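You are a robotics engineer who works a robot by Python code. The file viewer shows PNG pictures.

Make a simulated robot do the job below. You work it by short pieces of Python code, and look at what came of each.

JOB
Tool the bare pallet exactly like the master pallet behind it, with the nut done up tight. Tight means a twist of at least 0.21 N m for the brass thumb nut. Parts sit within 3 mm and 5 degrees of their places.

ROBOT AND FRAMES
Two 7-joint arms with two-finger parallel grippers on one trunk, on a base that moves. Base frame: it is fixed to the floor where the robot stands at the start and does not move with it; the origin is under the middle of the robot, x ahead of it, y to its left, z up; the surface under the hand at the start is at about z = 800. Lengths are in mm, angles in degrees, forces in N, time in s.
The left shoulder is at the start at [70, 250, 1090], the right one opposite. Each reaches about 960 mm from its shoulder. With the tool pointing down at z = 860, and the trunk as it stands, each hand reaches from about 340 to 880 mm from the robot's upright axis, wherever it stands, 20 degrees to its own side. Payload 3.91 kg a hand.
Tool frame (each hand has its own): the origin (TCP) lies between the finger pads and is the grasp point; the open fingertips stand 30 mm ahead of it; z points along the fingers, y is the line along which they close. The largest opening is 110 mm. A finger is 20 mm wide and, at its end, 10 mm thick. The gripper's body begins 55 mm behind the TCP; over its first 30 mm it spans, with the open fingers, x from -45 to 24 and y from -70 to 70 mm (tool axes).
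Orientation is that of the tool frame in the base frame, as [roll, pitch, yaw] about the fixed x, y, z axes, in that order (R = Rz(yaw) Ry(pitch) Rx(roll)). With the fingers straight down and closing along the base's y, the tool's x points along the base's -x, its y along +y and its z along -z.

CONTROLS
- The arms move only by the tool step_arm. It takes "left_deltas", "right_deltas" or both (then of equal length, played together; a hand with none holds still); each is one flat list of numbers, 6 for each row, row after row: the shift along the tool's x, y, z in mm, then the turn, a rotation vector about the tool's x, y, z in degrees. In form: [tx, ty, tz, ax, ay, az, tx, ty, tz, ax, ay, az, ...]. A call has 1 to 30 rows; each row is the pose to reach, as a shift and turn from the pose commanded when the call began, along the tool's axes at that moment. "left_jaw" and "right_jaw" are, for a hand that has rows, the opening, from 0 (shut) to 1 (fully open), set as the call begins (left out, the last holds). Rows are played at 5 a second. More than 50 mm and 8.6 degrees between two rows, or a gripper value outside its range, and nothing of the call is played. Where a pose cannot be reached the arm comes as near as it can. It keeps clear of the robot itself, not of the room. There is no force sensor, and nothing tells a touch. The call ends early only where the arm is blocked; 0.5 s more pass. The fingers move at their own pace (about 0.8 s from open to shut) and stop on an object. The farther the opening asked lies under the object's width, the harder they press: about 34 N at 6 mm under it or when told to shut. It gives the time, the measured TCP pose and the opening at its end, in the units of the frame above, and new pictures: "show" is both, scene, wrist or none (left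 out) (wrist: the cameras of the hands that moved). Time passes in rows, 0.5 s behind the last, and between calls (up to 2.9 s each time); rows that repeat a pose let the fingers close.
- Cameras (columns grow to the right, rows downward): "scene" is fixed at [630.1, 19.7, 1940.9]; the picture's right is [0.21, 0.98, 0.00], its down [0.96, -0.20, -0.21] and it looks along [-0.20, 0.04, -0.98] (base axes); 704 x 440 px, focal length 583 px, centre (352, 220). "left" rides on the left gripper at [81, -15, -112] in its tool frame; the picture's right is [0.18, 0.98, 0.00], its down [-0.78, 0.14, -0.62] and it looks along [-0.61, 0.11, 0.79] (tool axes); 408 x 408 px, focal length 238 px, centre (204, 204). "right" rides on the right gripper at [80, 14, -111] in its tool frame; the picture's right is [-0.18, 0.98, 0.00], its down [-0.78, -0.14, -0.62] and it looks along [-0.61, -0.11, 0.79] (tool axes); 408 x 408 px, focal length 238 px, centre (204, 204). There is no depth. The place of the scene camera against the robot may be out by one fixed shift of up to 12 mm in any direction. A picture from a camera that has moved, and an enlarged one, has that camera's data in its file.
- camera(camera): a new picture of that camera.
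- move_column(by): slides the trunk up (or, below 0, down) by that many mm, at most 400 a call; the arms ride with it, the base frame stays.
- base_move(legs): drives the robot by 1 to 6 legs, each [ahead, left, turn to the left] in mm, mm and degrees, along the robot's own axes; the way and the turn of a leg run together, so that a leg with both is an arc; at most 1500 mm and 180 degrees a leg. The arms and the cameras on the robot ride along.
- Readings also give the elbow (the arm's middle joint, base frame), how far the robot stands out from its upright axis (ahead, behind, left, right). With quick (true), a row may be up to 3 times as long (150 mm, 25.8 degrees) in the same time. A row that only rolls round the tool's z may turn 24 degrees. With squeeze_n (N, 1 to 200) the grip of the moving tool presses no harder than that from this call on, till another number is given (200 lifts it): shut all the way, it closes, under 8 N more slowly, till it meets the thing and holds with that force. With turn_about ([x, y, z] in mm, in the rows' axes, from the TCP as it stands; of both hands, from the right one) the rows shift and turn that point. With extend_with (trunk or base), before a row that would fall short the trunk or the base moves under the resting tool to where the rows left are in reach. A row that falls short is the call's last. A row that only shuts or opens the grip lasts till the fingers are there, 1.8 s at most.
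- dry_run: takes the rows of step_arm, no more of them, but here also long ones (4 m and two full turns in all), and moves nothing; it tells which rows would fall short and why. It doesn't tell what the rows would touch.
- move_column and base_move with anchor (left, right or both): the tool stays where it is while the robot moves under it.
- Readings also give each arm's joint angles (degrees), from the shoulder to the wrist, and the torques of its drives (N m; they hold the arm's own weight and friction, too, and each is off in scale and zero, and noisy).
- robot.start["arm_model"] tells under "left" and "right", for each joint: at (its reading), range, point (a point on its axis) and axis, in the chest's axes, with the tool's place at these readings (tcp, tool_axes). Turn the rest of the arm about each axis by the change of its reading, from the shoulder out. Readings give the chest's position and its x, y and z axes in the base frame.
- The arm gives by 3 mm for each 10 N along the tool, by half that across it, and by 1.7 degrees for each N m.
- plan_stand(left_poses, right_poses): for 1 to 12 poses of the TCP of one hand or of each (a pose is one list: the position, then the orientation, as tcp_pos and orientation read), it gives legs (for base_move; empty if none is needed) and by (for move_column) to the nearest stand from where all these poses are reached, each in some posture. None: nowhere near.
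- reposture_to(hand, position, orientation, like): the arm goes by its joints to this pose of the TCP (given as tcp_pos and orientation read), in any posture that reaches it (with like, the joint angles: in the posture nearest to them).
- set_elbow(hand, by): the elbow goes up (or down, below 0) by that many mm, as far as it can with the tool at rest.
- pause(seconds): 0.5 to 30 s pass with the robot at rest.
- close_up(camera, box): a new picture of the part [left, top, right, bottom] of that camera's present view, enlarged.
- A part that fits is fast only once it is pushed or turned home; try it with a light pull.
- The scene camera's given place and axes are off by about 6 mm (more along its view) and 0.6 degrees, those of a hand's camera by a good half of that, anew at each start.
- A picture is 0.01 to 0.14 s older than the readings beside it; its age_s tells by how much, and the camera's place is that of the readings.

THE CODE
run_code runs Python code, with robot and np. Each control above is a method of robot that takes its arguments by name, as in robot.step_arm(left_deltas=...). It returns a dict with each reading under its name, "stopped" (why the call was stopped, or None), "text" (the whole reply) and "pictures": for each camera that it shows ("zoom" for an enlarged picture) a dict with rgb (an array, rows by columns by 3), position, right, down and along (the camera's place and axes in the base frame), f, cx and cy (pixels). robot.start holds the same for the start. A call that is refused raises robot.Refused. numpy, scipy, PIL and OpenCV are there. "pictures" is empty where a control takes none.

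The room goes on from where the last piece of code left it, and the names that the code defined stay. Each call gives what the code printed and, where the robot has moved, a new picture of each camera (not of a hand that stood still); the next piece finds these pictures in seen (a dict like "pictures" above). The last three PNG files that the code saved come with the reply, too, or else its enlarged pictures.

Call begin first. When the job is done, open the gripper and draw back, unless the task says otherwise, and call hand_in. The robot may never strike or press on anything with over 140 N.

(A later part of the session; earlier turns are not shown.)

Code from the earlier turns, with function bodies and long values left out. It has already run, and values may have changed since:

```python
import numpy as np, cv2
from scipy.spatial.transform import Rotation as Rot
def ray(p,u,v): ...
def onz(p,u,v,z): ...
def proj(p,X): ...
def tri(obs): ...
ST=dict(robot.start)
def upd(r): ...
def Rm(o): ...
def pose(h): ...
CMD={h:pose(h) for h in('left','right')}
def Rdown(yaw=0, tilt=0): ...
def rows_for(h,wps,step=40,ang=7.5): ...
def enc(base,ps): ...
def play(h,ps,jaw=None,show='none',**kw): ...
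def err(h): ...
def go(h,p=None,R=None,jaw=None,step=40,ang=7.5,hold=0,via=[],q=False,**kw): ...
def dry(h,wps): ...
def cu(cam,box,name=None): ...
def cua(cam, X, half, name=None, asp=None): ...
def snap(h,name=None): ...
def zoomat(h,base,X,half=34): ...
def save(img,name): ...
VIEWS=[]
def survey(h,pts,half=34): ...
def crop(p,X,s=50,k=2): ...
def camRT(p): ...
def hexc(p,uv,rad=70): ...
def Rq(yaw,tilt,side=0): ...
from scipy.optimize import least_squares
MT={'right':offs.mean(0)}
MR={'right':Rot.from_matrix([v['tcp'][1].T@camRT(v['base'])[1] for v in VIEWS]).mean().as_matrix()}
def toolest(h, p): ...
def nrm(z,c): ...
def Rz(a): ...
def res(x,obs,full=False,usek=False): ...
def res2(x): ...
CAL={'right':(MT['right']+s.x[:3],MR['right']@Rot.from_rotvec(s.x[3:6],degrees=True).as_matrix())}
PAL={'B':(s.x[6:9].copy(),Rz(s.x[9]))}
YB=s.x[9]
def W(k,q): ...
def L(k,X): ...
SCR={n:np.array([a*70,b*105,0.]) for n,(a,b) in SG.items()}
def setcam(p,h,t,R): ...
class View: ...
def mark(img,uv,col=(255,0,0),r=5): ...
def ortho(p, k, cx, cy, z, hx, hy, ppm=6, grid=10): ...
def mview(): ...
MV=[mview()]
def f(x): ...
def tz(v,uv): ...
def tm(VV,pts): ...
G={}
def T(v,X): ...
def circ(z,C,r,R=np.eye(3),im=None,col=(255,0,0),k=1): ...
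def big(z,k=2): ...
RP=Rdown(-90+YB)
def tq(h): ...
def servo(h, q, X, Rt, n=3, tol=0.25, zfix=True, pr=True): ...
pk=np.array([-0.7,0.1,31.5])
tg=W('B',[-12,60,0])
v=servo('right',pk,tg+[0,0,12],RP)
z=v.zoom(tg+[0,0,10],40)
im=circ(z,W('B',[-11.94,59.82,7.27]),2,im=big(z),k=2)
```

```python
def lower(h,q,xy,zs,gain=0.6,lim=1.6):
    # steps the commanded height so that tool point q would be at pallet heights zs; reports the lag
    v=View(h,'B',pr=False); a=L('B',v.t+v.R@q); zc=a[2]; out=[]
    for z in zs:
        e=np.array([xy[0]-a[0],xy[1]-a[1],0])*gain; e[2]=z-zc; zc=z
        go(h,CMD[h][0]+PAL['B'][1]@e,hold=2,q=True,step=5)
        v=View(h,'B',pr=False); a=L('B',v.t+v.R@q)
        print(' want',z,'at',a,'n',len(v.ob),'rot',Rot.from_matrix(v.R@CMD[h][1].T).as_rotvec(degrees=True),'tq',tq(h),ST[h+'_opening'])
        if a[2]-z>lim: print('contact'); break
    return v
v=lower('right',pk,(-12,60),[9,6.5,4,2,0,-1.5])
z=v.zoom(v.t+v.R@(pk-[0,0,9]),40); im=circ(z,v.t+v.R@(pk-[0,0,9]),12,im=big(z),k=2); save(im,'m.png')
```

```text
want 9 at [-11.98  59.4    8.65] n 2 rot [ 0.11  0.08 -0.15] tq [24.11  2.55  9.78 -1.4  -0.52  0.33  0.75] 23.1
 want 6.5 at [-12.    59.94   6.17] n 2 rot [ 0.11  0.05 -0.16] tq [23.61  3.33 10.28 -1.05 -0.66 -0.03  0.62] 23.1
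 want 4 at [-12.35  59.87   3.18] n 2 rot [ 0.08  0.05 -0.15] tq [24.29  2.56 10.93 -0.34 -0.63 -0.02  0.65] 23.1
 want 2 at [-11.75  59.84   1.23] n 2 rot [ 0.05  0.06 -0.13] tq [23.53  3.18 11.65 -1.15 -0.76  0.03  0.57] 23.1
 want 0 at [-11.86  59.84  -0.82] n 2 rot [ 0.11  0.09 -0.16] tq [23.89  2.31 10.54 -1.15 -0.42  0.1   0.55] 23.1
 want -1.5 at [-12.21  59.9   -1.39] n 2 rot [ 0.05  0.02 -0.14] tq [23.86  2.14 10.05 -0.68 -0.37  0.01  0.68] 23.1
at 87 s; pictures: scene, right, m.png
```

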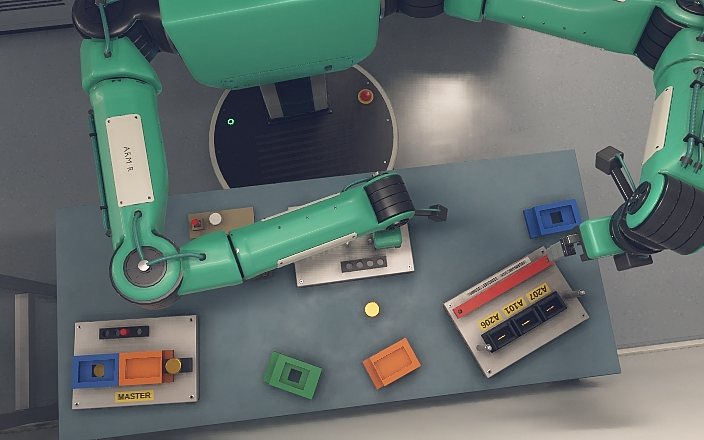

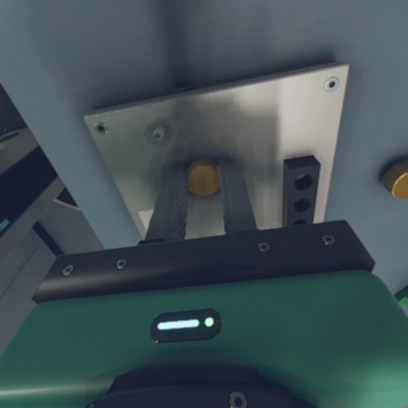

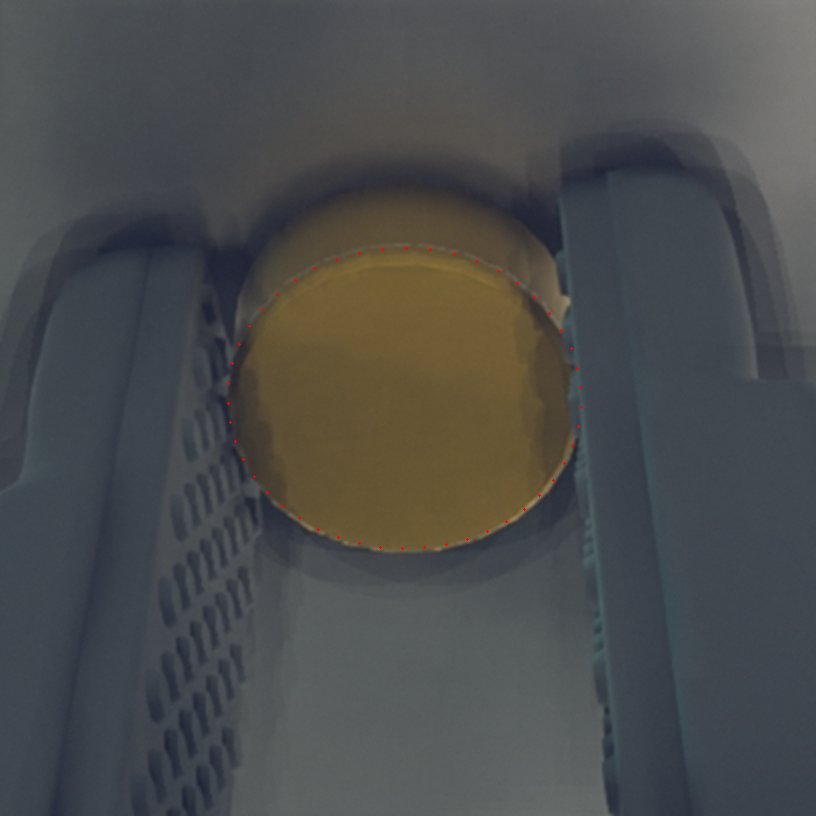

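```python
go('right',jaw=36/110,hold=3,q=True)
go('right',CMD['right'][0]+[0,0,25],step=10,q=True)
go('right',CMD['right'][0]+[0,0,60],jaw=0.8,hold=2)
v=View('right','B'); z=v.zoom(W('B',[-12,60,5]),34)
im=circ(z,W('B',[-12,60,8]),12,im=big(z),k=2); im=circ(z,W('B',[-12,60,-1]),12,im=im,k=2,col=(0,255,0)); save(im,'m.png')
```

```text
right at [428.2 119.8 939.1] err [1.21 0.14 2.35] [-0.19  0.21 -0.14] open 87.7 t 89.9
lock 2 d [-0.67  0.56  0.27  0.01  0.01  0.  ] res 0.0601370149766467 tcp-cmd [0.64 0.39 2.12]
at 90 s; pictures: scene, right, m.png
```

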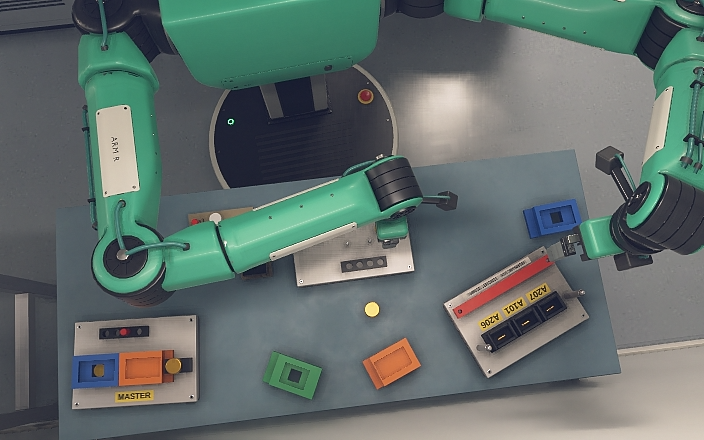

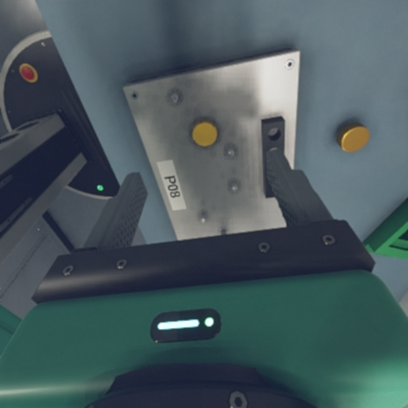

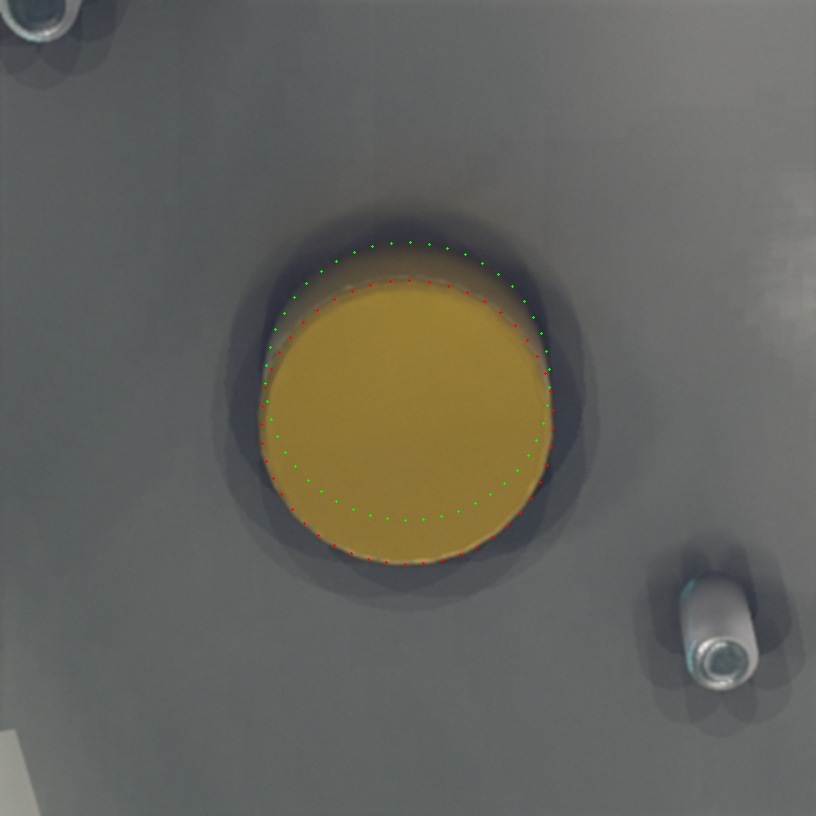

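```python
ims=[]
for v in MV:
    z=v.c(v.z['b']); ims.append(circ(z,W('M',[-12,60,8]),12,im=big(z),k=2))
save(np.hstack(ims),'m2.png')
OP=dict(nut=[575,72,810],org=[680,85,820])
OV=[]
go('right',[635,80,960],Rdown(-180,-5),via=[([450,110,980],RP)],ang=8,hold=3)
v=View('right'); v.z={'nut':v.zoom(OP['nut'],34),'org':v.zoom(OP['org'],75)}; OV.append(v)
go('right',[630,80,960],Rdown(0,0),ang=8,hold=3,via=[([630,80,960],Rdown(-90,0))])
v=View('right'); v.z={'nut':v.zoom(OP['nut'],34),'org':v.zoom(OP['org'],75)}; OV.append(v)
save(np.vstack([np.hstack([z['rgb'] for z in v.z.values()]) for v in OV]),'m.png')
```

```text
right at [635.1  79.2 960. ] err [ 0.1 -0.8  0. ] [ 0.2  -0.   -0.08] open 87.7 t 93.1
right at [632.1  79.1 959.5] err [ 2.1 -0.9 -0.5] [ 0.1 -0.  -0.1] open 87.7 t 98.6
at 99 s; pictures: scene, right, m2.png, m.png
```

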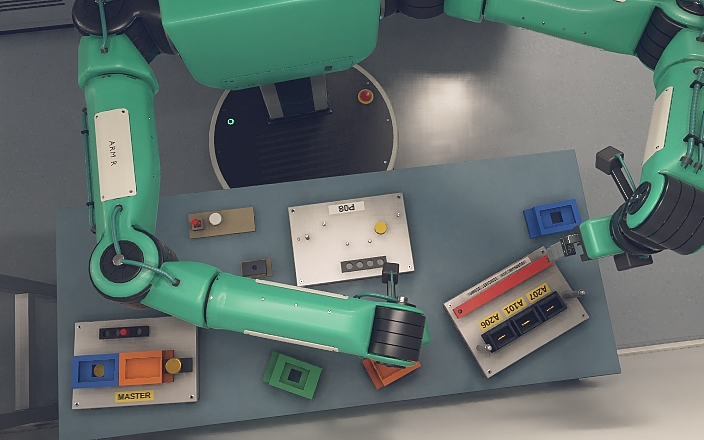

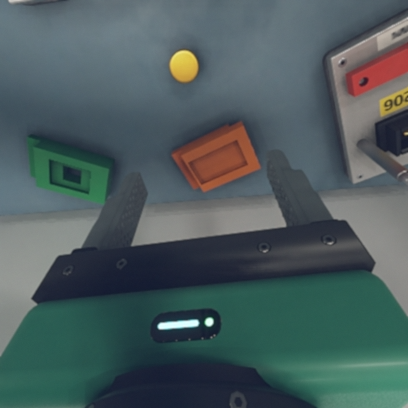

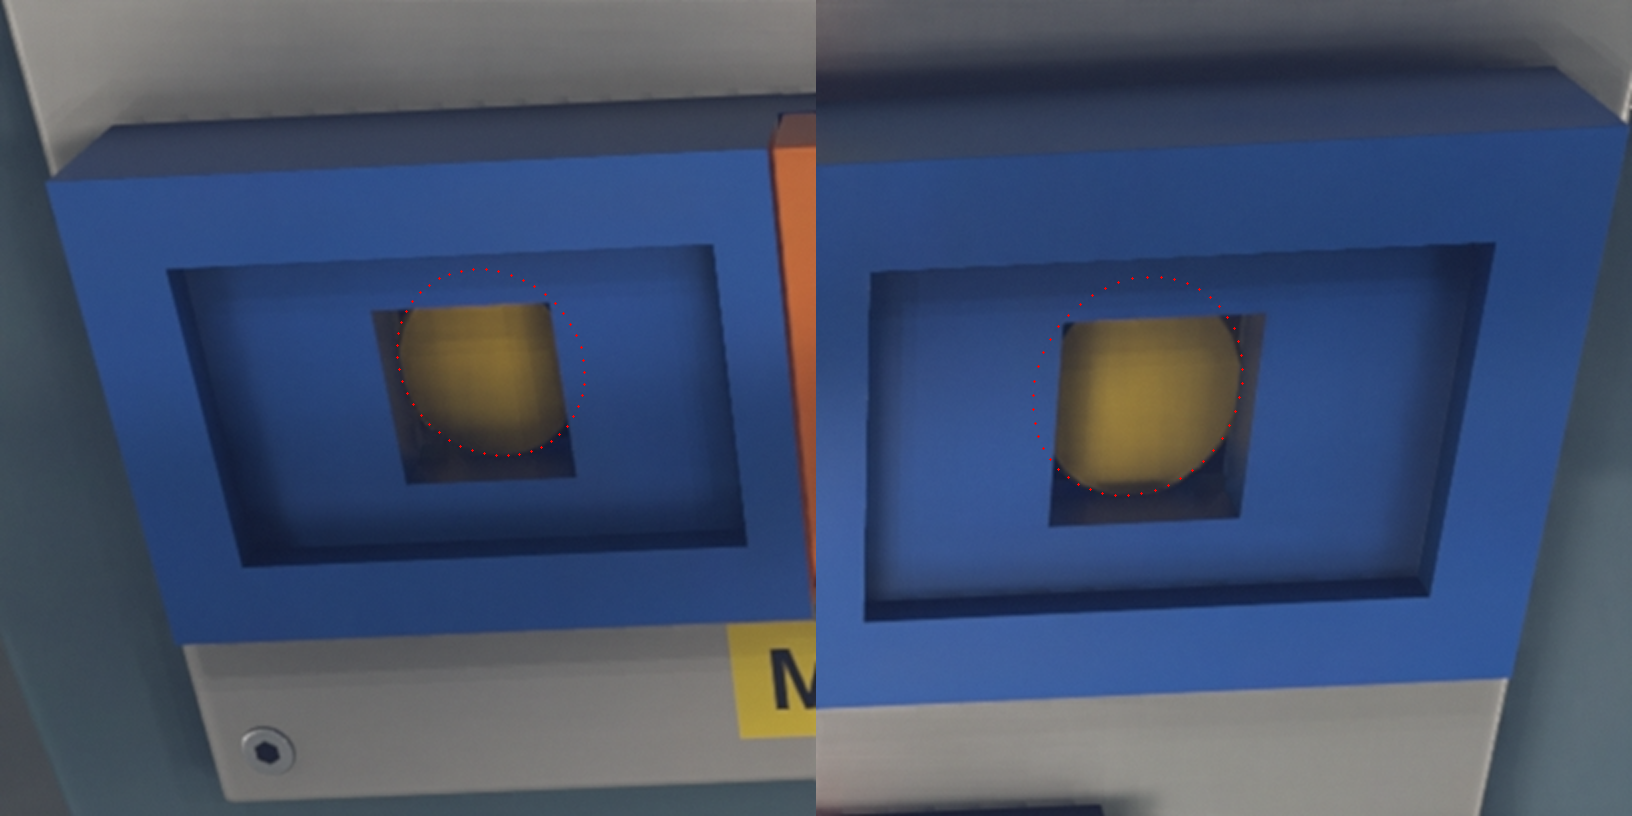

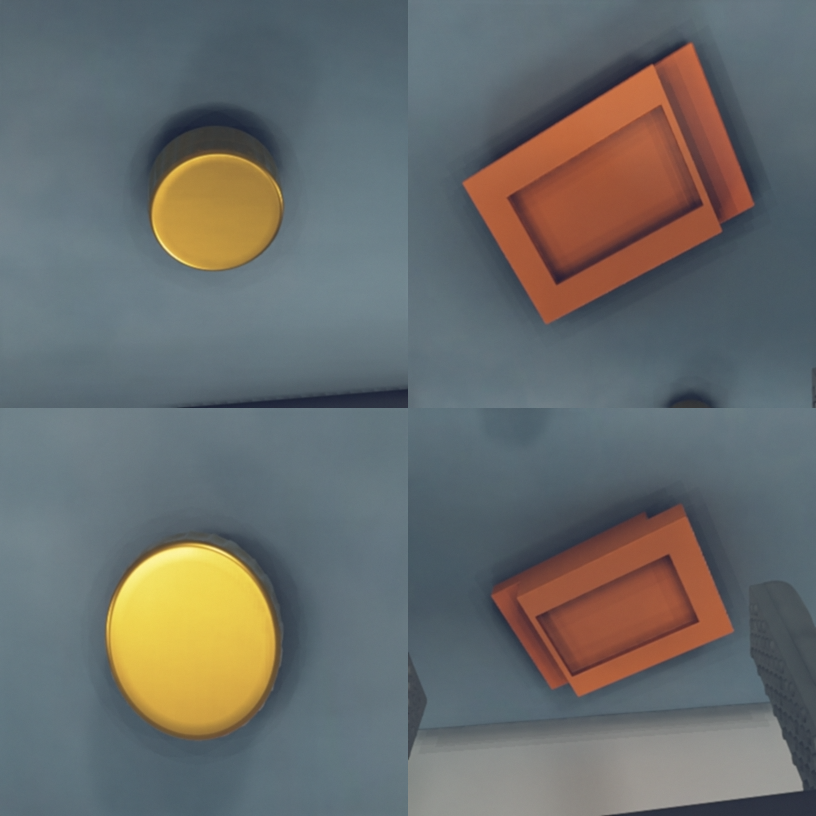

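```python
for n,pts in dict(nut=[(216,211),(193,640)],opp=[(463,183),(733,631)],opm=[(653,65),(578,696)],omm=[(721,231),(517,598)],omp=[(546,324),(686,517)],
  ppp=[(508,196),(698,621)],ppm=[(661,105),(575,675)],pmm=[(702,205),(535,616)],pmp=[(556,284),(669,554)],lp=[(691,43),(552,688)],lm=[(753,206),(491,595)]).items():
    G[n],e=tm(OV,pts); print(n,G[n],e)
z=OV[1].c(OV[1].z['nut']); print('nut dia',np.linalg.norm(onz(z,106,228,G['nut'][2])-onz(z,280,236,G['nut'][2])))
go('right',[470,-380,1020],Rdown(0),via=[([600,0,1020],Rdown(0))])
for yaw in(0,45,90,135,180,-45,-90,-135):
    print(yaw,end=' '); dry('left',[([440,80,1020],Rdown(0)),([440,80,1020],Rdown(yaw/2)),([440,80,1020],Rdown(yaw))])
```

```text
nut [577.31  69.91 817.54] 1.3
opp [696.69 136.39 825.33] 0.6
opm [718.88  62.7  825.21] 0.5
omm [664.07  46.42 825.25] 0.2
omp [641.9  119.99 825.66] 0.7
ppp [689.58 121.71 824.26] 0.4
ppm [707.47  62.65 824.2 ] 2.6
pmm [674.03  52.11 824.88] 0.0
pmp [656.24 112.1  824.95] 0.4
lp [723.18  48.65 808.51] 0.3
lm [667.97  32.17 809.33] 0.0
nut dia 27.696468883729395
right at [ 470.1 -381.4 1020. ] err [ 0.1 -1.4  0. ] [ 0.2 -0.  -0.1] open 87.7 t 102.3
0 every row is in reach
45 every row is in reach
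90 every row is in reach
135 left hand would fall short: row 3 (row 3: joint 3, 7 at its end (1 is at the shoulder); short by 1.0 mm and 9.0 degrees; another posture of the arm reaches the last pose; with extend_with the robot looks for a place from which the rows are in reach)
180 left hand would fall short: row 3 (row 3: joint 3, 7 at its end (1 is at the shoulder); short by 1.0 mm and 54.0 degrees; another posture of the arm reaches the last pose; with extend_with the robot looks for a place from which the rows are in reach)
-45 every row is in reach
-90 every row is in reach
-135 every row is in reach
at 102 s; pictures: scene, right
```

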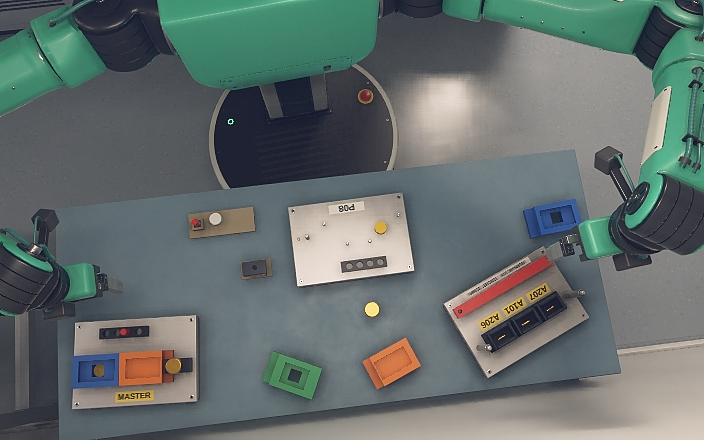

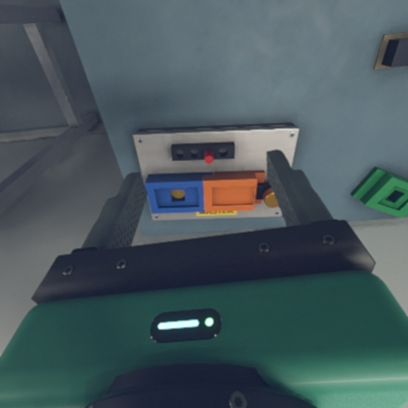

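```python
CMD['left']=(pose('left')[0],Rdown(0))
PTS={n:W('B',q) for n,q in SCR.items()}
n0=len(VIEWS)
for pos,yaw,tilt,side in [([440,70,1060],0,0,0),([420,57,970],0,8,0),([440,10,1040],90,0,0),([440,130,1020],0,0,15),([520,57,1010],0,-20,0),([440,110,1040],-90,0,0),([440,40,1050],-90,-10,0),([440,60,1020],-180,5,0),([440,120,960],-90,0,0)]:
    wp=[(np.array(pos,float),Rq(yaw,tilt,side))]
    rr=robot.dry_run(left_deltas=enc(CMD['left'],wp))
    if 'every row' not in rr['text']: print(rr['text']); continue
    go('left',pos,Rq(yaw,tilt,side),hold=3,ang=8)
    survey('left',PTS)
V=VIEWS[n0:]
save(np.vstack([np.hstack([crop(v['z'][n],PTS[n],60,1) if n in v['z'] else np.zeros((120,120,3),np.uint8) for v in V]) for n in PTS]),'m.png')
```

```text
left at [ 438.5   67.8 1060.6] err [-1.5 -2.2  0.6] [0.  0.1 0. ] open 110.1 t 105.8
left at [417.9  55.1 970.1] err [-2.1 -1.9  0.1] [-0.  -0.1 -0.1] open 110.1 t 107.3
left at [ 439.4    8.7 1041.1] err [-0.6 -1.3  1.1] [ 0.2  0.2 -0.5] open 110.1 t 110.6
left at [ 437.6  128.  1022.3] err [-2.4 -2.   2.3] [-0.  -0.1 -0.1] open 110.1 t 113.7
left at [ 518.8   54.2 1009.6] err [-1.2 -2.8 -0.4] [ 0.19  0.3  -0.17] open 110.1 t 115.4
left at [ 438.9  110.  1042.3] err [-1.1  0.   2.3] [ 0.   0.2 -0.1] open 110.1 t 118.4
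left at [ 439.8   38.9 1052.2] err [-0.2 -1.1  2.2] [0.1  0.2  0.03] open 110.1 t 119.7
left at [ 440.    60.5 1021.5] err [0.  0.5 1.5] [0.3  0.1  0.17] open 110.1 t 122.7
left at [439.6 120.2 962.1] err [-0.4  0.2  2.1] [ 0.   0.2 -0.1] open 110.1 t 125.8
at 126 s; pictures: scene, left, m.png
```

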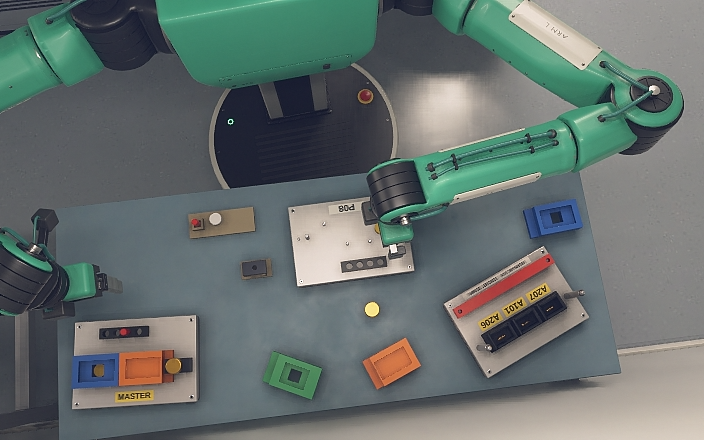

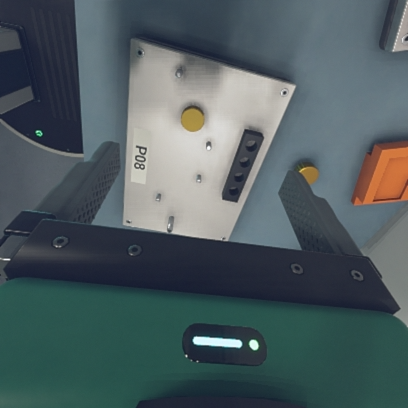

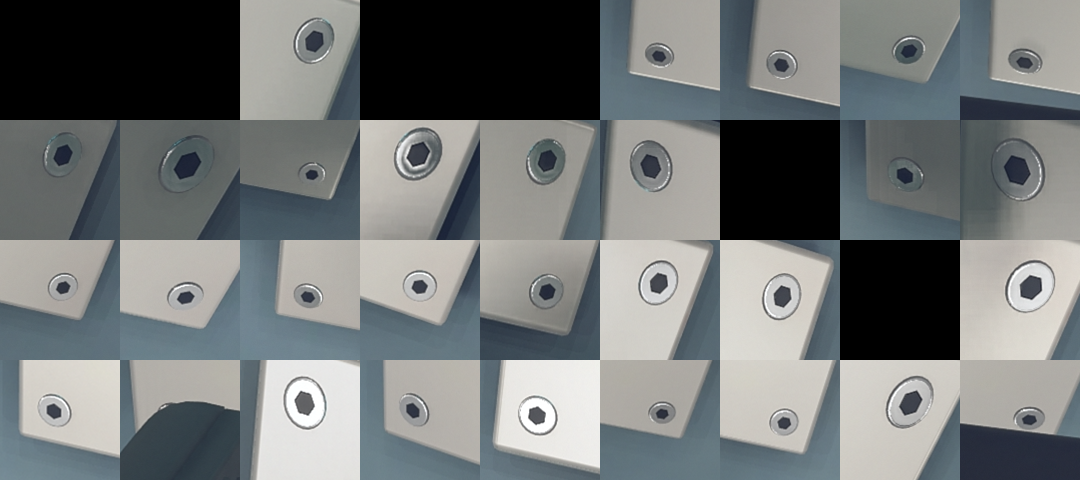

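```python
offs=np.array([v['tcp'][1].T@(camRT(v['base'])[0]-v['tcp'][0]) for v in V]); print(offs.mean(0),offs.std(0))
MT['left']=offs.mean(0); MR['left']=Rot.from_matrix([v['tcp'][1].T@camRT(v['base'])[1] for v in V]).mean().as_matrix()
TL=[toolest('left',v['base']) for v in V]; OL=[]
for i,v in enumerate(V):
    for n,z in v['z'].items():
        c=hexc(z,proj(z,PTS[n]),45)
        if c is not None: OL.append((i,n,z,c))
def fl(x):
    mt=MT['left']+x[:3]; mr=MR['left']@Rot.from_rotvec(x[3:6],degrees=True).as_matrix(); dv=x[10:].reshape(-1,6); out=[]
    for i,n,z,c in OL:
        t,R=TL[i]; t=t+dv[i,:3]; R=Rot.from_rotvec(dv[i,3:],degrees=True).as_matrix()@R
        X=PAL['B'][0]+x[6:9]+Rz(YB+x[9])@SCR[n]; Xc=mr.T@(R.T@(X-t)-mt)
        out+=list((Xc[:2]/Xc[2]-nrm(z,c))*1426/0.4)
    return np.array(out+list((dv[:,:3]/0.6).ravel())+list((dv[:,3:]/0.07).ravel())+list(x[:3]/5)+list(x[3:6]/0.6)+list(x[6:9]/1)+[x[9]/0.2])
s=least_squares(fl,np.zeros(10+6*len(V)),loss='soft_l1',f_scale=2); print(len(OL),s.cost,s.x[:10],np.abs(fl(s.x)[:2*len(OL)]).max()*.4)
print('sd',np.sqrt(np.diag(np.linalg.inv(s.jac.T@s.jac)))[:10])
CAL['left']=(MT['left']+s.x[:3],MR['left']@Rot.from_rotvec(s.x[3:6],degrees=True).as_matrix())
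BP=[473,460,822]
BV=[]
go('left',[450,455,960],Rdown(0,5),via=[([440,200,1000],Rdown(-60))],ang=8,hold=3)
v=View('left'); v.z={'b':v.zoom(BP,70)}; BV.append(v)
go('left',[473,455,960],Rdown(-90,0),ang=8,hold=3)
v=View('left'); v.z={'b':v.zoom(BP,70)}; BV.append(v)
save(np.hstack([big(v.z['b']) for v in BV]),'m.png')
```

```text
[  80.93  -14.21 -111.79] [0.77 1.03 0.89]
28 10.247285199514948 [-1.56  0.29  1.78 -0.13 -0.25  0.35 -0.22 -0.77  0.24 -0.02] 0.3727541849008807
sd [0.34 0.45 0.85 0.05 0.11 0.14 0.24 0.24 0.83 0.16]
left at [450.7 457.  963. ] err [0.7 2.  3. ] [ 0.1  -0.   -0.09] open 110.1 t 129.5
left at [471.8 453.9 961.3] err [-1.2 -1.1  1.3] [-0.  -0.3 -0.1] open 110.1 t 132.6
at 133 s; pictures: scene, left, m.png
```

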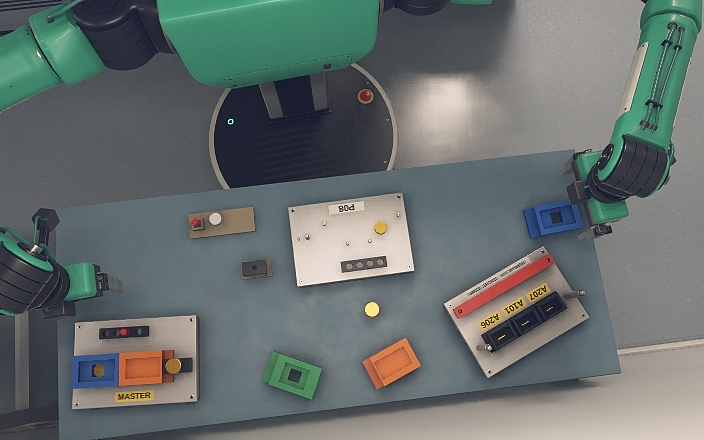

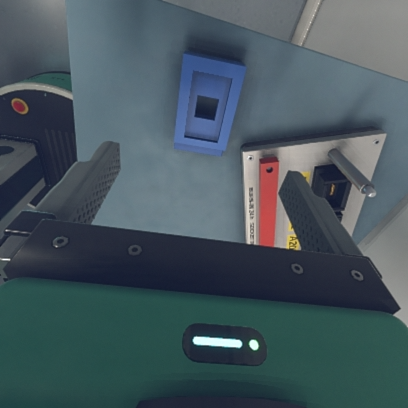

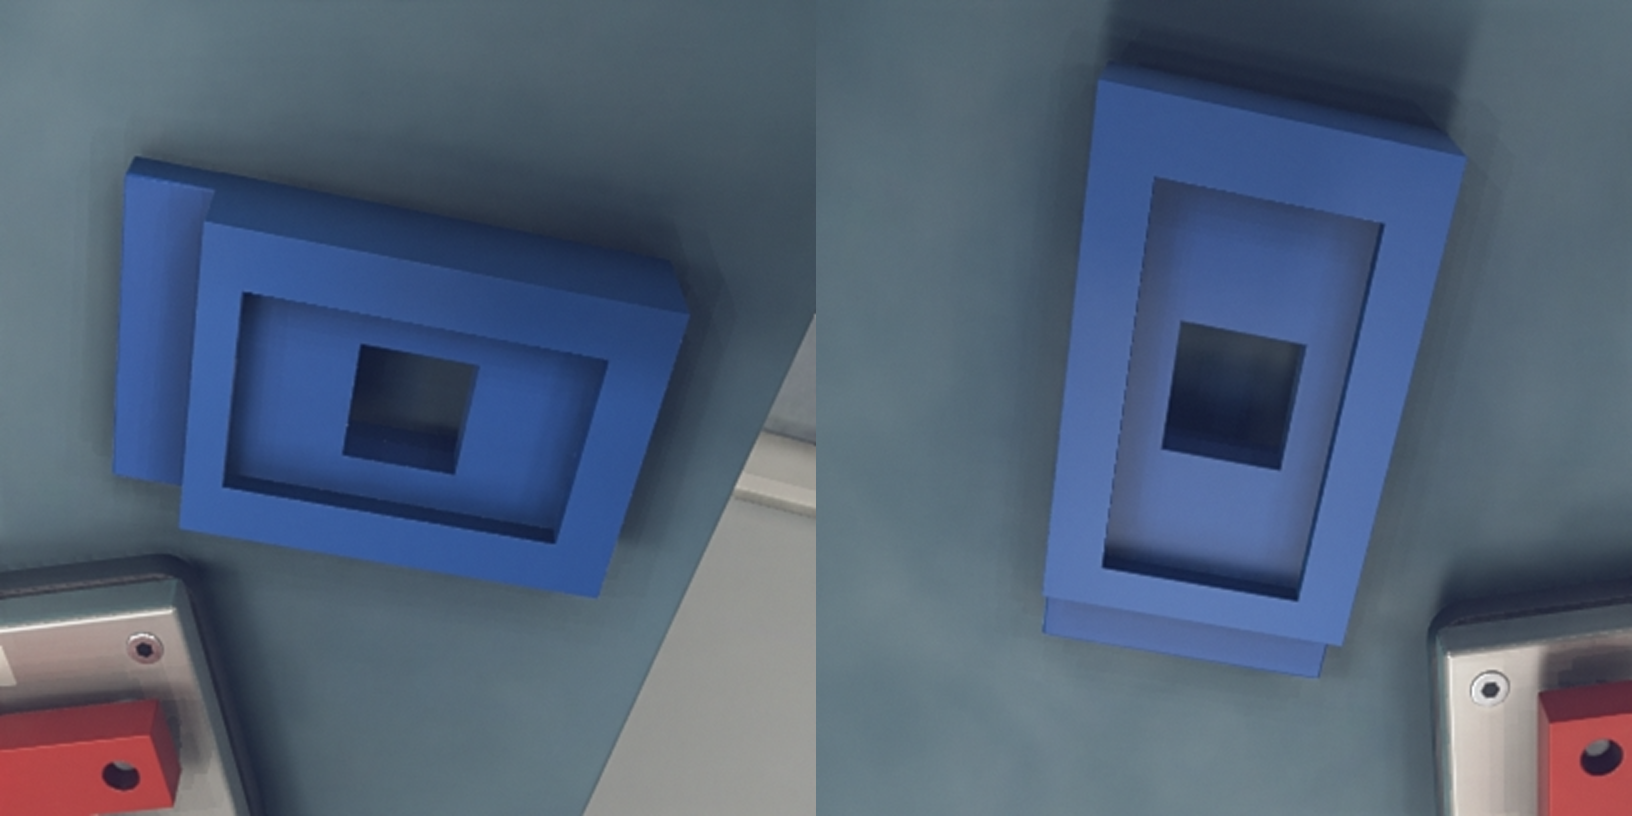

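```python
MB={'t--':[-41,19.7,25],'t-+':[-41,104,25],'t++':[17,104,25],'t+-':[17,19.7,25],
    'p--':[-30.5,27.5,25],'p-+':[-30.5,92.5,25],'p++':[6.5,92.5,25],'p+-':[6.5,27.5,25],
    'w--':[-23,49,19],'w-+':[-23,71,19],'w++':[-1,71,19],'w+-':[-1,49,19]}
a=[(204,222),(689,315),(598,597),(180,527),(243,292),(608,361),(556,543),(223,487),(360,344),(479,365),(455,474),(343,454)]
b=[(1043,596),(1098,79),(1465,156),(1343,645),(1102,567),(1154,177),(1385,224),(1299,601),(1162,449),(1180,321),(1306,345),(1281,470)]
XB=[]
for n,p,q in zip(MB,a,b):
    X,e=tri([(BV[0].c(BV[0].z['b']),(p[0]+.5)/2,(p[1]+.5)/2),(BV[1].c(BV[1].z['b']),(q[0]-816+.5)/2,(q[1]+.5)/2)]); XB.append(X)
def fit2d(Q,X):
    Q=np.array(Q,float);X=np.array(X,float)
    s=least_squares(lambda x:(x[:3]+Q@Rz(x[3]).T-X).ravel(),np.r_[X.mean(0)-Q.mean(0),0]); return s.x[:3],s.x[3],(X-s.x[:3])@Rz(s.x[3])
cB,yB,loc=fit2d(list(MB.values()),XB); print(cB,yB); print(loc)
gB=cB+Rz(yB)@np.array([-12,58,0]); print(gB)
RB=Rdown(-90+yB)
dry('left',[(gB+[0,0,100],RB),(gB+[0,0,33],RB),(gB+[0,0,130],RB),(W('B',[-12,58,110]),RP),(W('B',[-12,58,33]),RP)])
```

```text
[486.06 400.99 801.2 ] -0.3378434939331839
[[-40.83  20.21  24.91]
 [-40.74 103.78  25.36]
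 [ 16.55 103.66  25.33]
 [ 16.95  20.01  24.21]
 [-30.62  27.74  24.97]
 [-30.48  92.36  25.44]
 [  6.63  92.34  24.94]
 [  6.64  27.52  24.74]
 [-22.82  49.02  18.97]
 [-23.05  70.86  19.26]
 [ -1.19  70.85  19.18]
 [ -1.06  49.06  18.7 ]]
[474.4  459.06 801.2 ]
every row is in reach
at 133 s; pictures: scene
```

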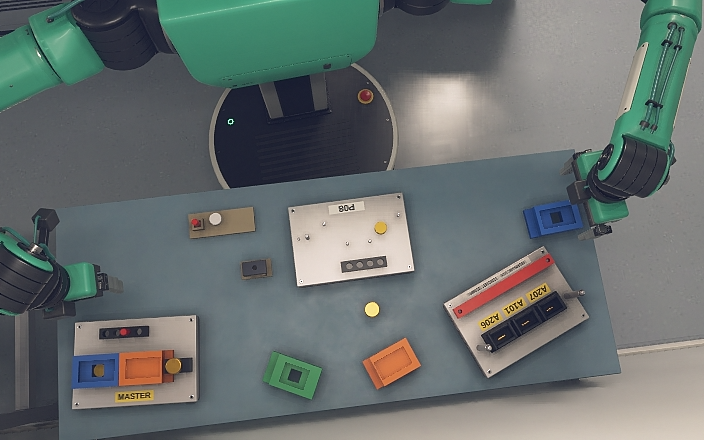

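```python
def edges(z,t,R,M,im=None,k=2,col=(255,0,0)):
    if im is None: im=big(z,k)
    for q in M.values(): mark(im,proj(z,t+R@np.array(q,float))*k,col,6)
    return im
go('left',gB+[0,0,75],RB,jaw=76/110,hold=2)
v=View('left'); d=gB+[0,0,75]-v.t; print(d)
z=v.zoom(gB+[0,0,25],80); save(edges(z,cB,Rz(yB),MB),'m2.png')
go('left',CMD['left'][0]+d*0.7+[0,0,-40],RB,step=10,hold=2)
v=View('left'); z=v.zoom(gB+[0,0,25],100); save(edges(z,cB,Rz(yB),MB),'m.png')
```

```text
left at [472.6 460.  876.8] err [-1.8   0.94  0.6 ] [-0.1   0.   -0.16] open 75.8 t 133.7
[ 1.6  -0.78 -1.55]
left at [474.5 458.8 848.5] err [-1.03  0.29 13.38] [ 0.21  1.3  -0.26] open 75.9 t 135.2
at 135 s; pictures: scene, left, m2.png, m.png
```

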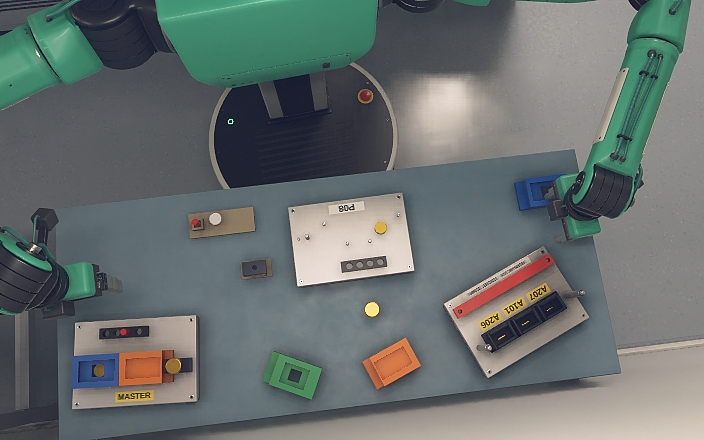

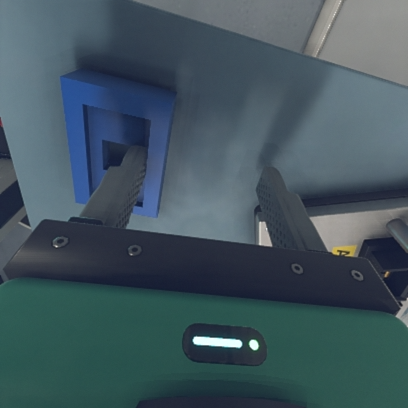

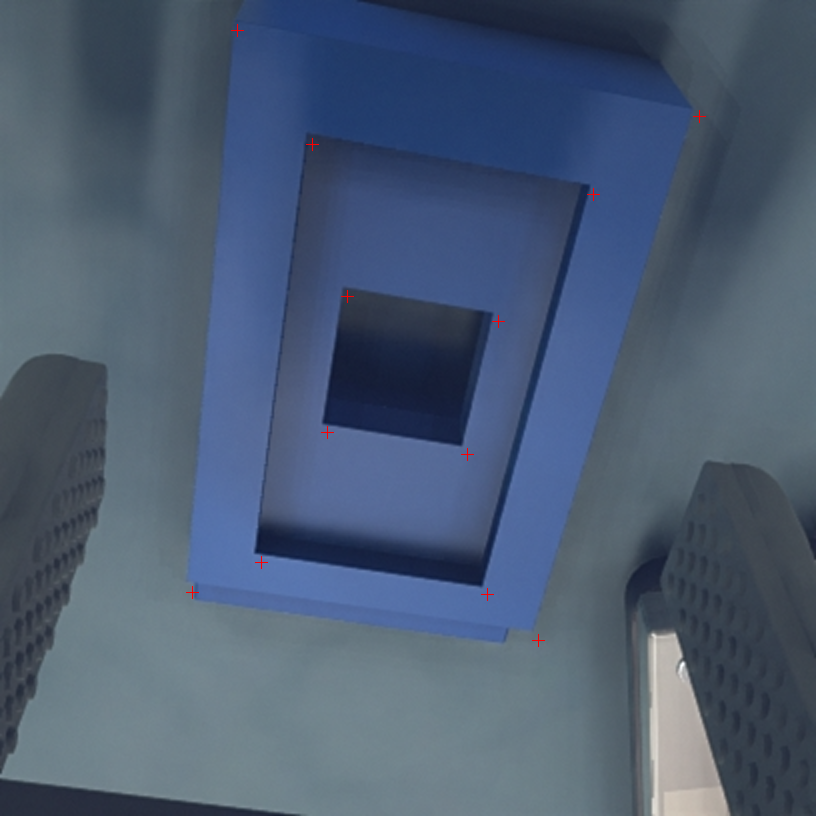

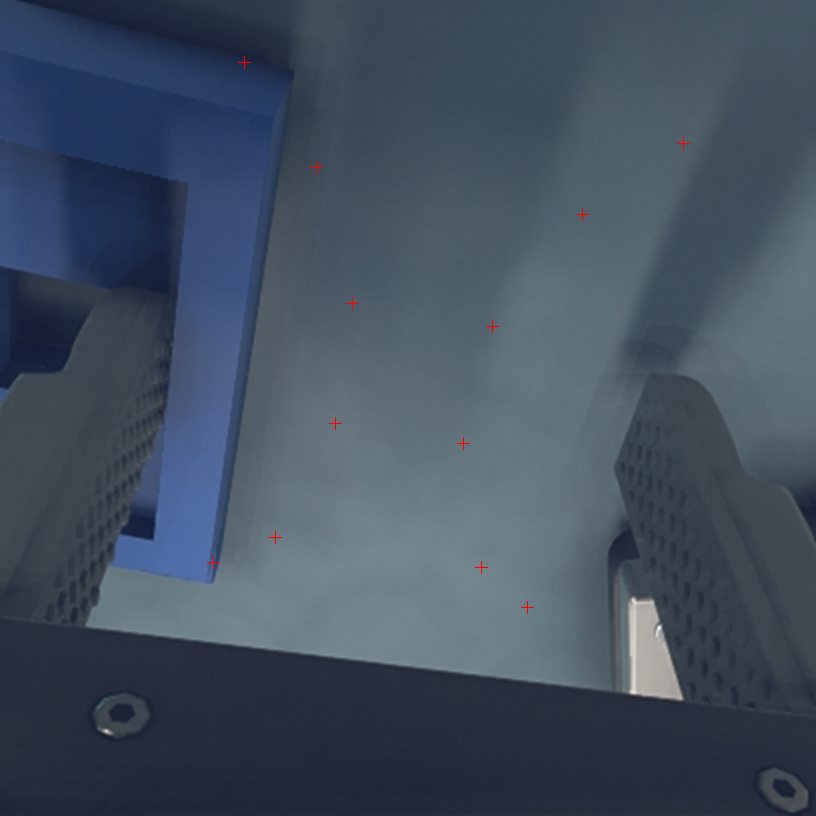

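```python
print(ST['text'])
go('left',CMD['left'][0]+[0,0,25],RB,step=12,q=True)
go('left',CMD['left'][0]+[0,0,70],RB,step=25,hold=3)
s1=snap('scene'); cu('scene',[490,150,610,260])
upd(robot.pause(seconds=2))
cu('scene',[490,150,610,260])
```

```text
clock: 135.2
left_tcp_pos: [474.5, 458.8, 848.5]
left_orientation: [-178.7, -0.2, 89.4]
left_opening: 75.9
left_joint angles: [84.6, 80.0, -93.2, 112.3, 86.5, -83.6, -58.1]
left_joint torques: [3.58, -0.4, 0.77, 0.84, -0.12, 1.42, 0.09]
left_elbow: [158.1, 642.1, 1088.1]
right_tcp_pos: [469.0, -382.5, 1019.3]
right_orientation: [179.7, 0.1, -180.0]
right_opening: 87.7
right_joint angles: [101.6, 73.0, -85.2, 117.6, -79.3, 102.3, -134.1]
right_joint torques: [14.94, -2.29, 10.08, -1.76, -0.37, 0.17, 0.55]
right_elbow: [199.0, -625.7, 1128.9]
left joints allow a turn about the tool's z of: [110.0, -230.0]
trunk travel left (down, up): [-529.0, 411.0]
robot x, y, heading: [0.6, -0.2, -0.0]
stands out: [534.0, 290.0, 711.0, 703.0]
chest position: [0.9, -1.4, 1097.8]
chest axes: [[1.0, 0.0001, -0.001], [-0.0001, 1.0, 0.0014], [0.001, -0.0014, 1.0]]
left at [475.2 458.3 930.9] err [-0.33 -0.21  0.78] [-0.2   0.   -0.16] open 75.8 t 137.6
at 140 s; pictures: scene, left, 387_zoom.png, 389_zoom.png
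```

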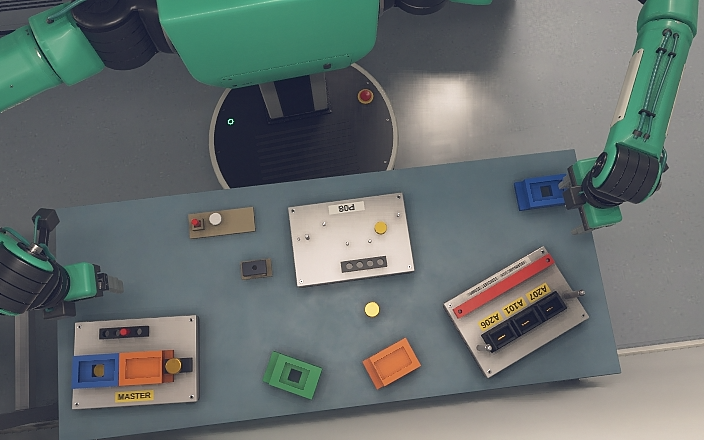

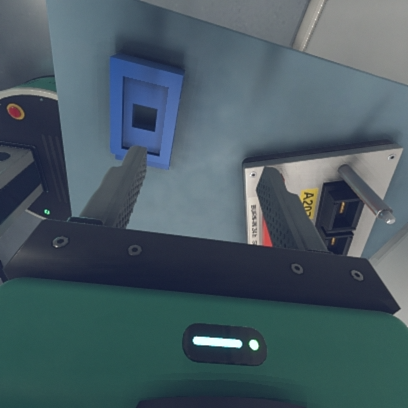

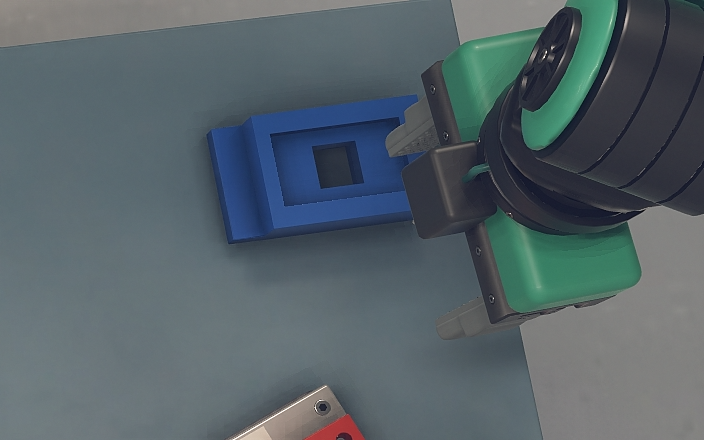

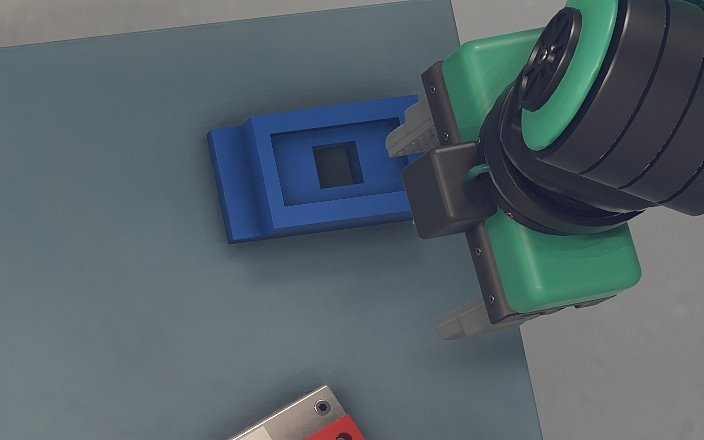

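```python
from scipy.ndimage import map_coordinates
def rect(x0,x1,y0,y1,z): 
    c=[np.array(p,float) for p in[(x0,y0,z),(x0,y1,z),(x1,y1,z),(x1,y0,z)]]; return [(c[i],c[(i+1)%4]) for i in range(4)]
EB=rect(-40.8,16.8,19.9,103.8,25)+rect(-30.55,6.55,27.55,92.4,25)+rect(-23,-1,49,71,19)
def efit(z,E,t,R,dof=(0,1,5),rs=(14,8,5,3),piv=None,pr=True):
    g=cv2.GaussianBlur(z['rgb'].astype(np.float32),(0,0),0.8); H,Wd=g.shape[:2]
    if piv is None: piv=np.mean([a for a,b in E],0)
    t=np.array(t,float)
    def ap(x):
        d=np.zeros(6); d[list(dof)]=x; R2=R@Rot.from_rotvec(d[3:],degrees=True).as_matrix(); return t+R@(d[:3]+piv)-R2@piv,R2
    x=np.zeros(len(dof))
    for r in rs:
        t1,R1=ap(x); Q=[];U=[];N=[]
        for a,b in E:
            ua,ub=proj(z,t1+R1@a),proj(z,t1+R1@b); d=(ub-ua)/np.linalg.norm(ub-ua); n=np.array([-d[1],d[0]])
            for s in np.linspace(.08,.92,max(5,int(np.linalg.norm(b-a)/3))):
                q=a+(b-a)*s; u=proj(z,t1+R1@q)
                if not(r+4<u[0]<Wd-r-4 and r+4<u[1]<H-r-4): continue
                ss=np.arange(-r-1,r+1.01,.25); pr_=0
                for o in(-2,-1,0,1,2):
                    P=u+ss[:,None]*n+o*d-.5; pr_=pr_+np.stack([map_coordinates(g[...,c],[P[:,1],P[:,0]],order=1) for c in range(3)],1)/5
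                gr=np.linalg.norm(pr_[8:]-pr_[:-8],axis=1); gw=gr*np.exp(-.5*(ss[4:-4]/(r*.9))**2); i=gw.argmax()
                if gr[i]<5: continue
                lo,hi=max(0,i-4),min(len(gr),i+5); w=gr[lo:hi]**3
                Q.append(q);U.append(u+n*(ss[4:-4][lo:hi]@w/w.sum()));N.append(n)
        Q,U,N=map(np.array,(Q,U,N))
        def f(x):
            t1,R1=ap(x); return ((proj(z,t1+Q@R1.T)-U)*N).sum(1)
        x=least_squares(f,x,loss='cauchy',f_scale=max(.4,r/6)).x
    e=f(x)
    if pr: print('efit d',x,'inl',(np.abs(e)<.8).sum(),'/',len(e),'med',np.round(np.median(np.abs(e)),2))
    return ap(x)
def drawE(z,E,t,R,k=2,im=None,col=(255,255,0)):
    if im is None: im=big(z,k)
    for a,b in E:
        for s in np.linspace(0,1,max(5,int(np.linalg.norm(b-a)/3))):
            u=proj(z,t+R@(a+(b-a)*s))*k; cv2.circle(im,(int(u[0]),int(u[1])),1,col,-1)
    return im
def yaw(R): return np.degrees(np.arctan2(R[1,0],R[0,0]))
v=View('left'); p=v.p
cB,yB,loc=fit2d([MB['t-+'],MB['t++'],MB['t+-']],[onz(p,110,55,826),onz(p,184,75,826),onz(p,170,168,826)])
z=v.zoom(cB+Rz(yB)@[-12,60,25],70)
cB,Rb=efit(z,EB,cB,Rz(yB),dof=(0,1,2,5)); yB=yaw(Rb); gB=cB+Rb@[-12,58,0]; print(gB,yB)
save(drawE(z,EB,cB,Rb),'m2.png')
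RB=Rdown(-90+yB)
go('left',[gB[0],gB[1],885],RB,hold=3,via=[([gB[0],gB[1],925],RB)])
v=View('left'); z=v.zoom(cB+Rb@[-12,60,25],85)
cB,Rb=efit(z,EB,cB,Rb,dof=(0,1,2,5)); print(T(v,cB+Rb@[-12,58,25]),yaw(Rb))
save(drawE(z,EB,cB,Rb),'m.png')
```

```text
efit d [-0.75  0.35  0.01  0.13] inl 167 / 172 med 0.2
[418.91 454.7  801.01] -3.851374820875131
left at [416.1 455.  888.2] err [-2.81  0.3   3.2 ] [0.01 0.1  0.05] open 75.8 t 140.8
efit d [-1.22  0.25 -0.26 -0.03] inl 185 / 186 med 0.22
[-0.06  1.98 61.92] -3.884853551781888
at 141 s; pictures: scene, left, m2.png, m.png
```

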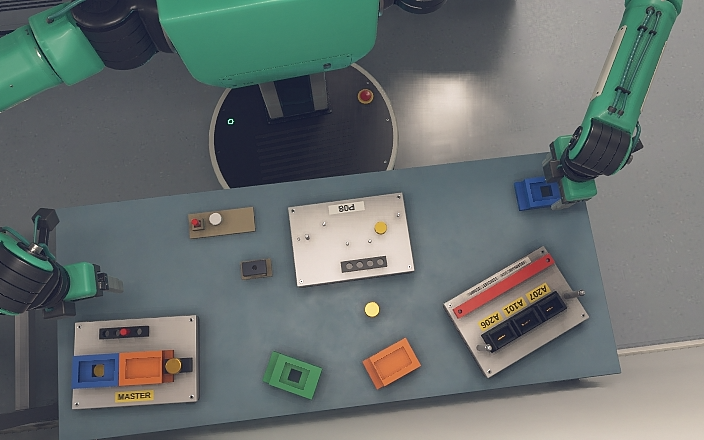

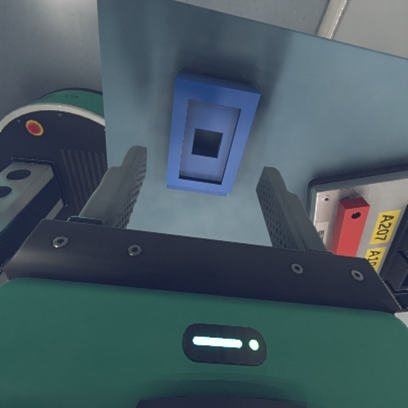

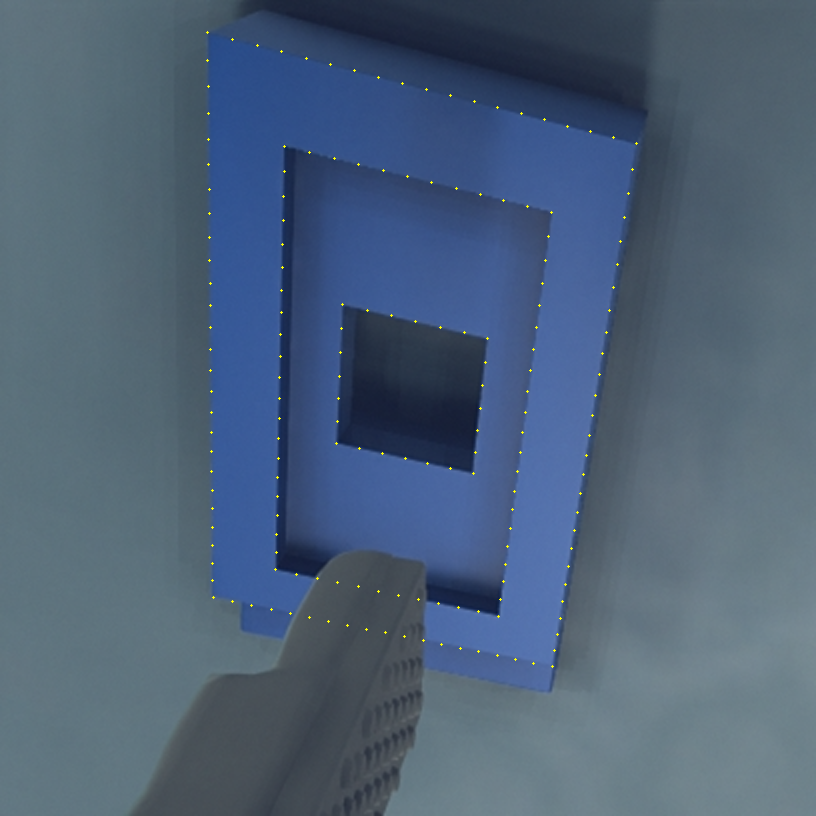

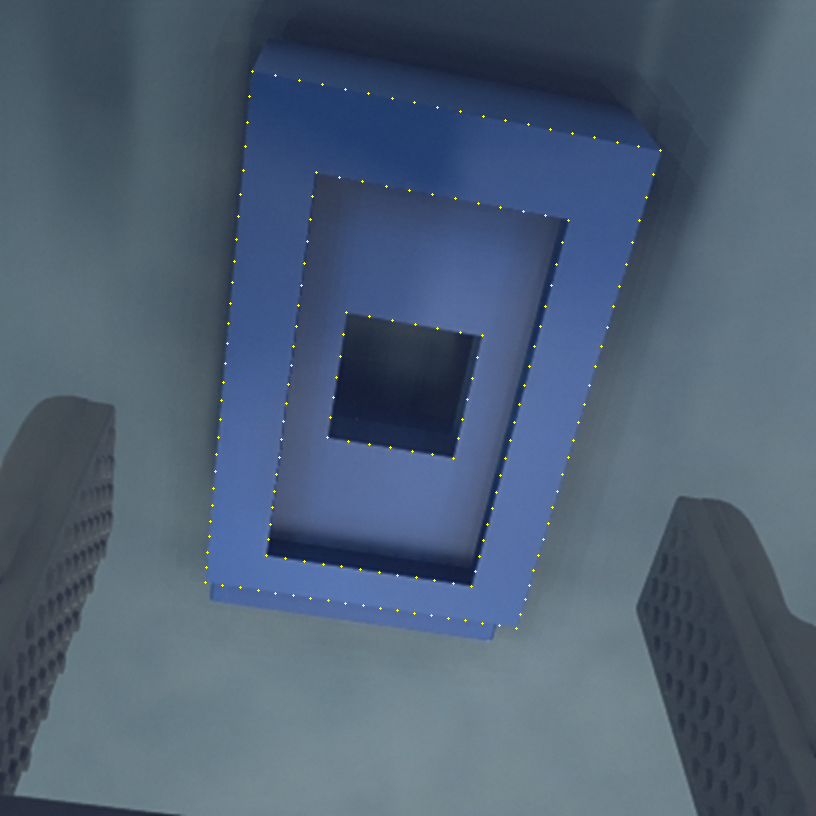

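```python
def approach(h,E,c,Rm_,gq,heights,half=100):
    # gq: model point to lie on the tool axis; heights: wanted distances of gq ahead of the TCP
    v=View(h); 
    for d in heights:
        q=T(v,c+Rm_@gq); mv=v.R@(q-[0,0,d]); mv[:2]*=0.8
        go(h,CMD[h][0]+mv,step=10,hold=2,q=True)
        v=View(h); z=v.zoom(c+Rm_@gq,half)
        c2,R2=efit(z,E,c,Rm_,dof=(0,1,2,5)); sh=np.linalg.norm(c2+R2@gq-c-Rm_@gq)
        c,Rm_=c2,R2; print(d,T(v,c+Rm_@gq),'yaw',yaw(Rm_),'err',err(h)[0])
        if sh>4 or abs(err(h)[0][2])>4.5: print('STOP'); return c,Rm_,v,z,False
    return c,Rm_,v,z,True
cB,Rb,v,z,ok=approach('left',EB,cB,Rb,np.array([-12,58,25.]),[45,34,24,10])
save(drawE(z,EB,cB,Rb),'m.png')
```

```text
efit d [ 0.76 -0.29 -1.02 -0.01] inl 179 / 182 med 0.2
45 [-0.13 -0.31 44.12] yaw -3.898801887161069 err [-0.65  0.55  0.52]
efit d [-0.51  0.13  1.14 -0.02] inl 160 / 178 med 0.2
34 [-0.11  0.06 34.09] yaw -3.914001563018272 err [-1.98 -0.07  2.55]
efit d [ 0.28  0.53  0.49 -0.01] inl 163 / 181 med 0.19
24 [ 0.48 -0.62 23.62] yaw -3.9214337348029478 err [-0.8   0.93  1.73]
efit d [-0.24 -1.06 -0.13 -0.02] inl 180 / 184 med 0.21
10 [-0.22  0.02 10.23] yaw -3.9386743398452055 err [-1.91 -0.59  1.85]
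at 144 s; pictures: scene, left, m.png
```

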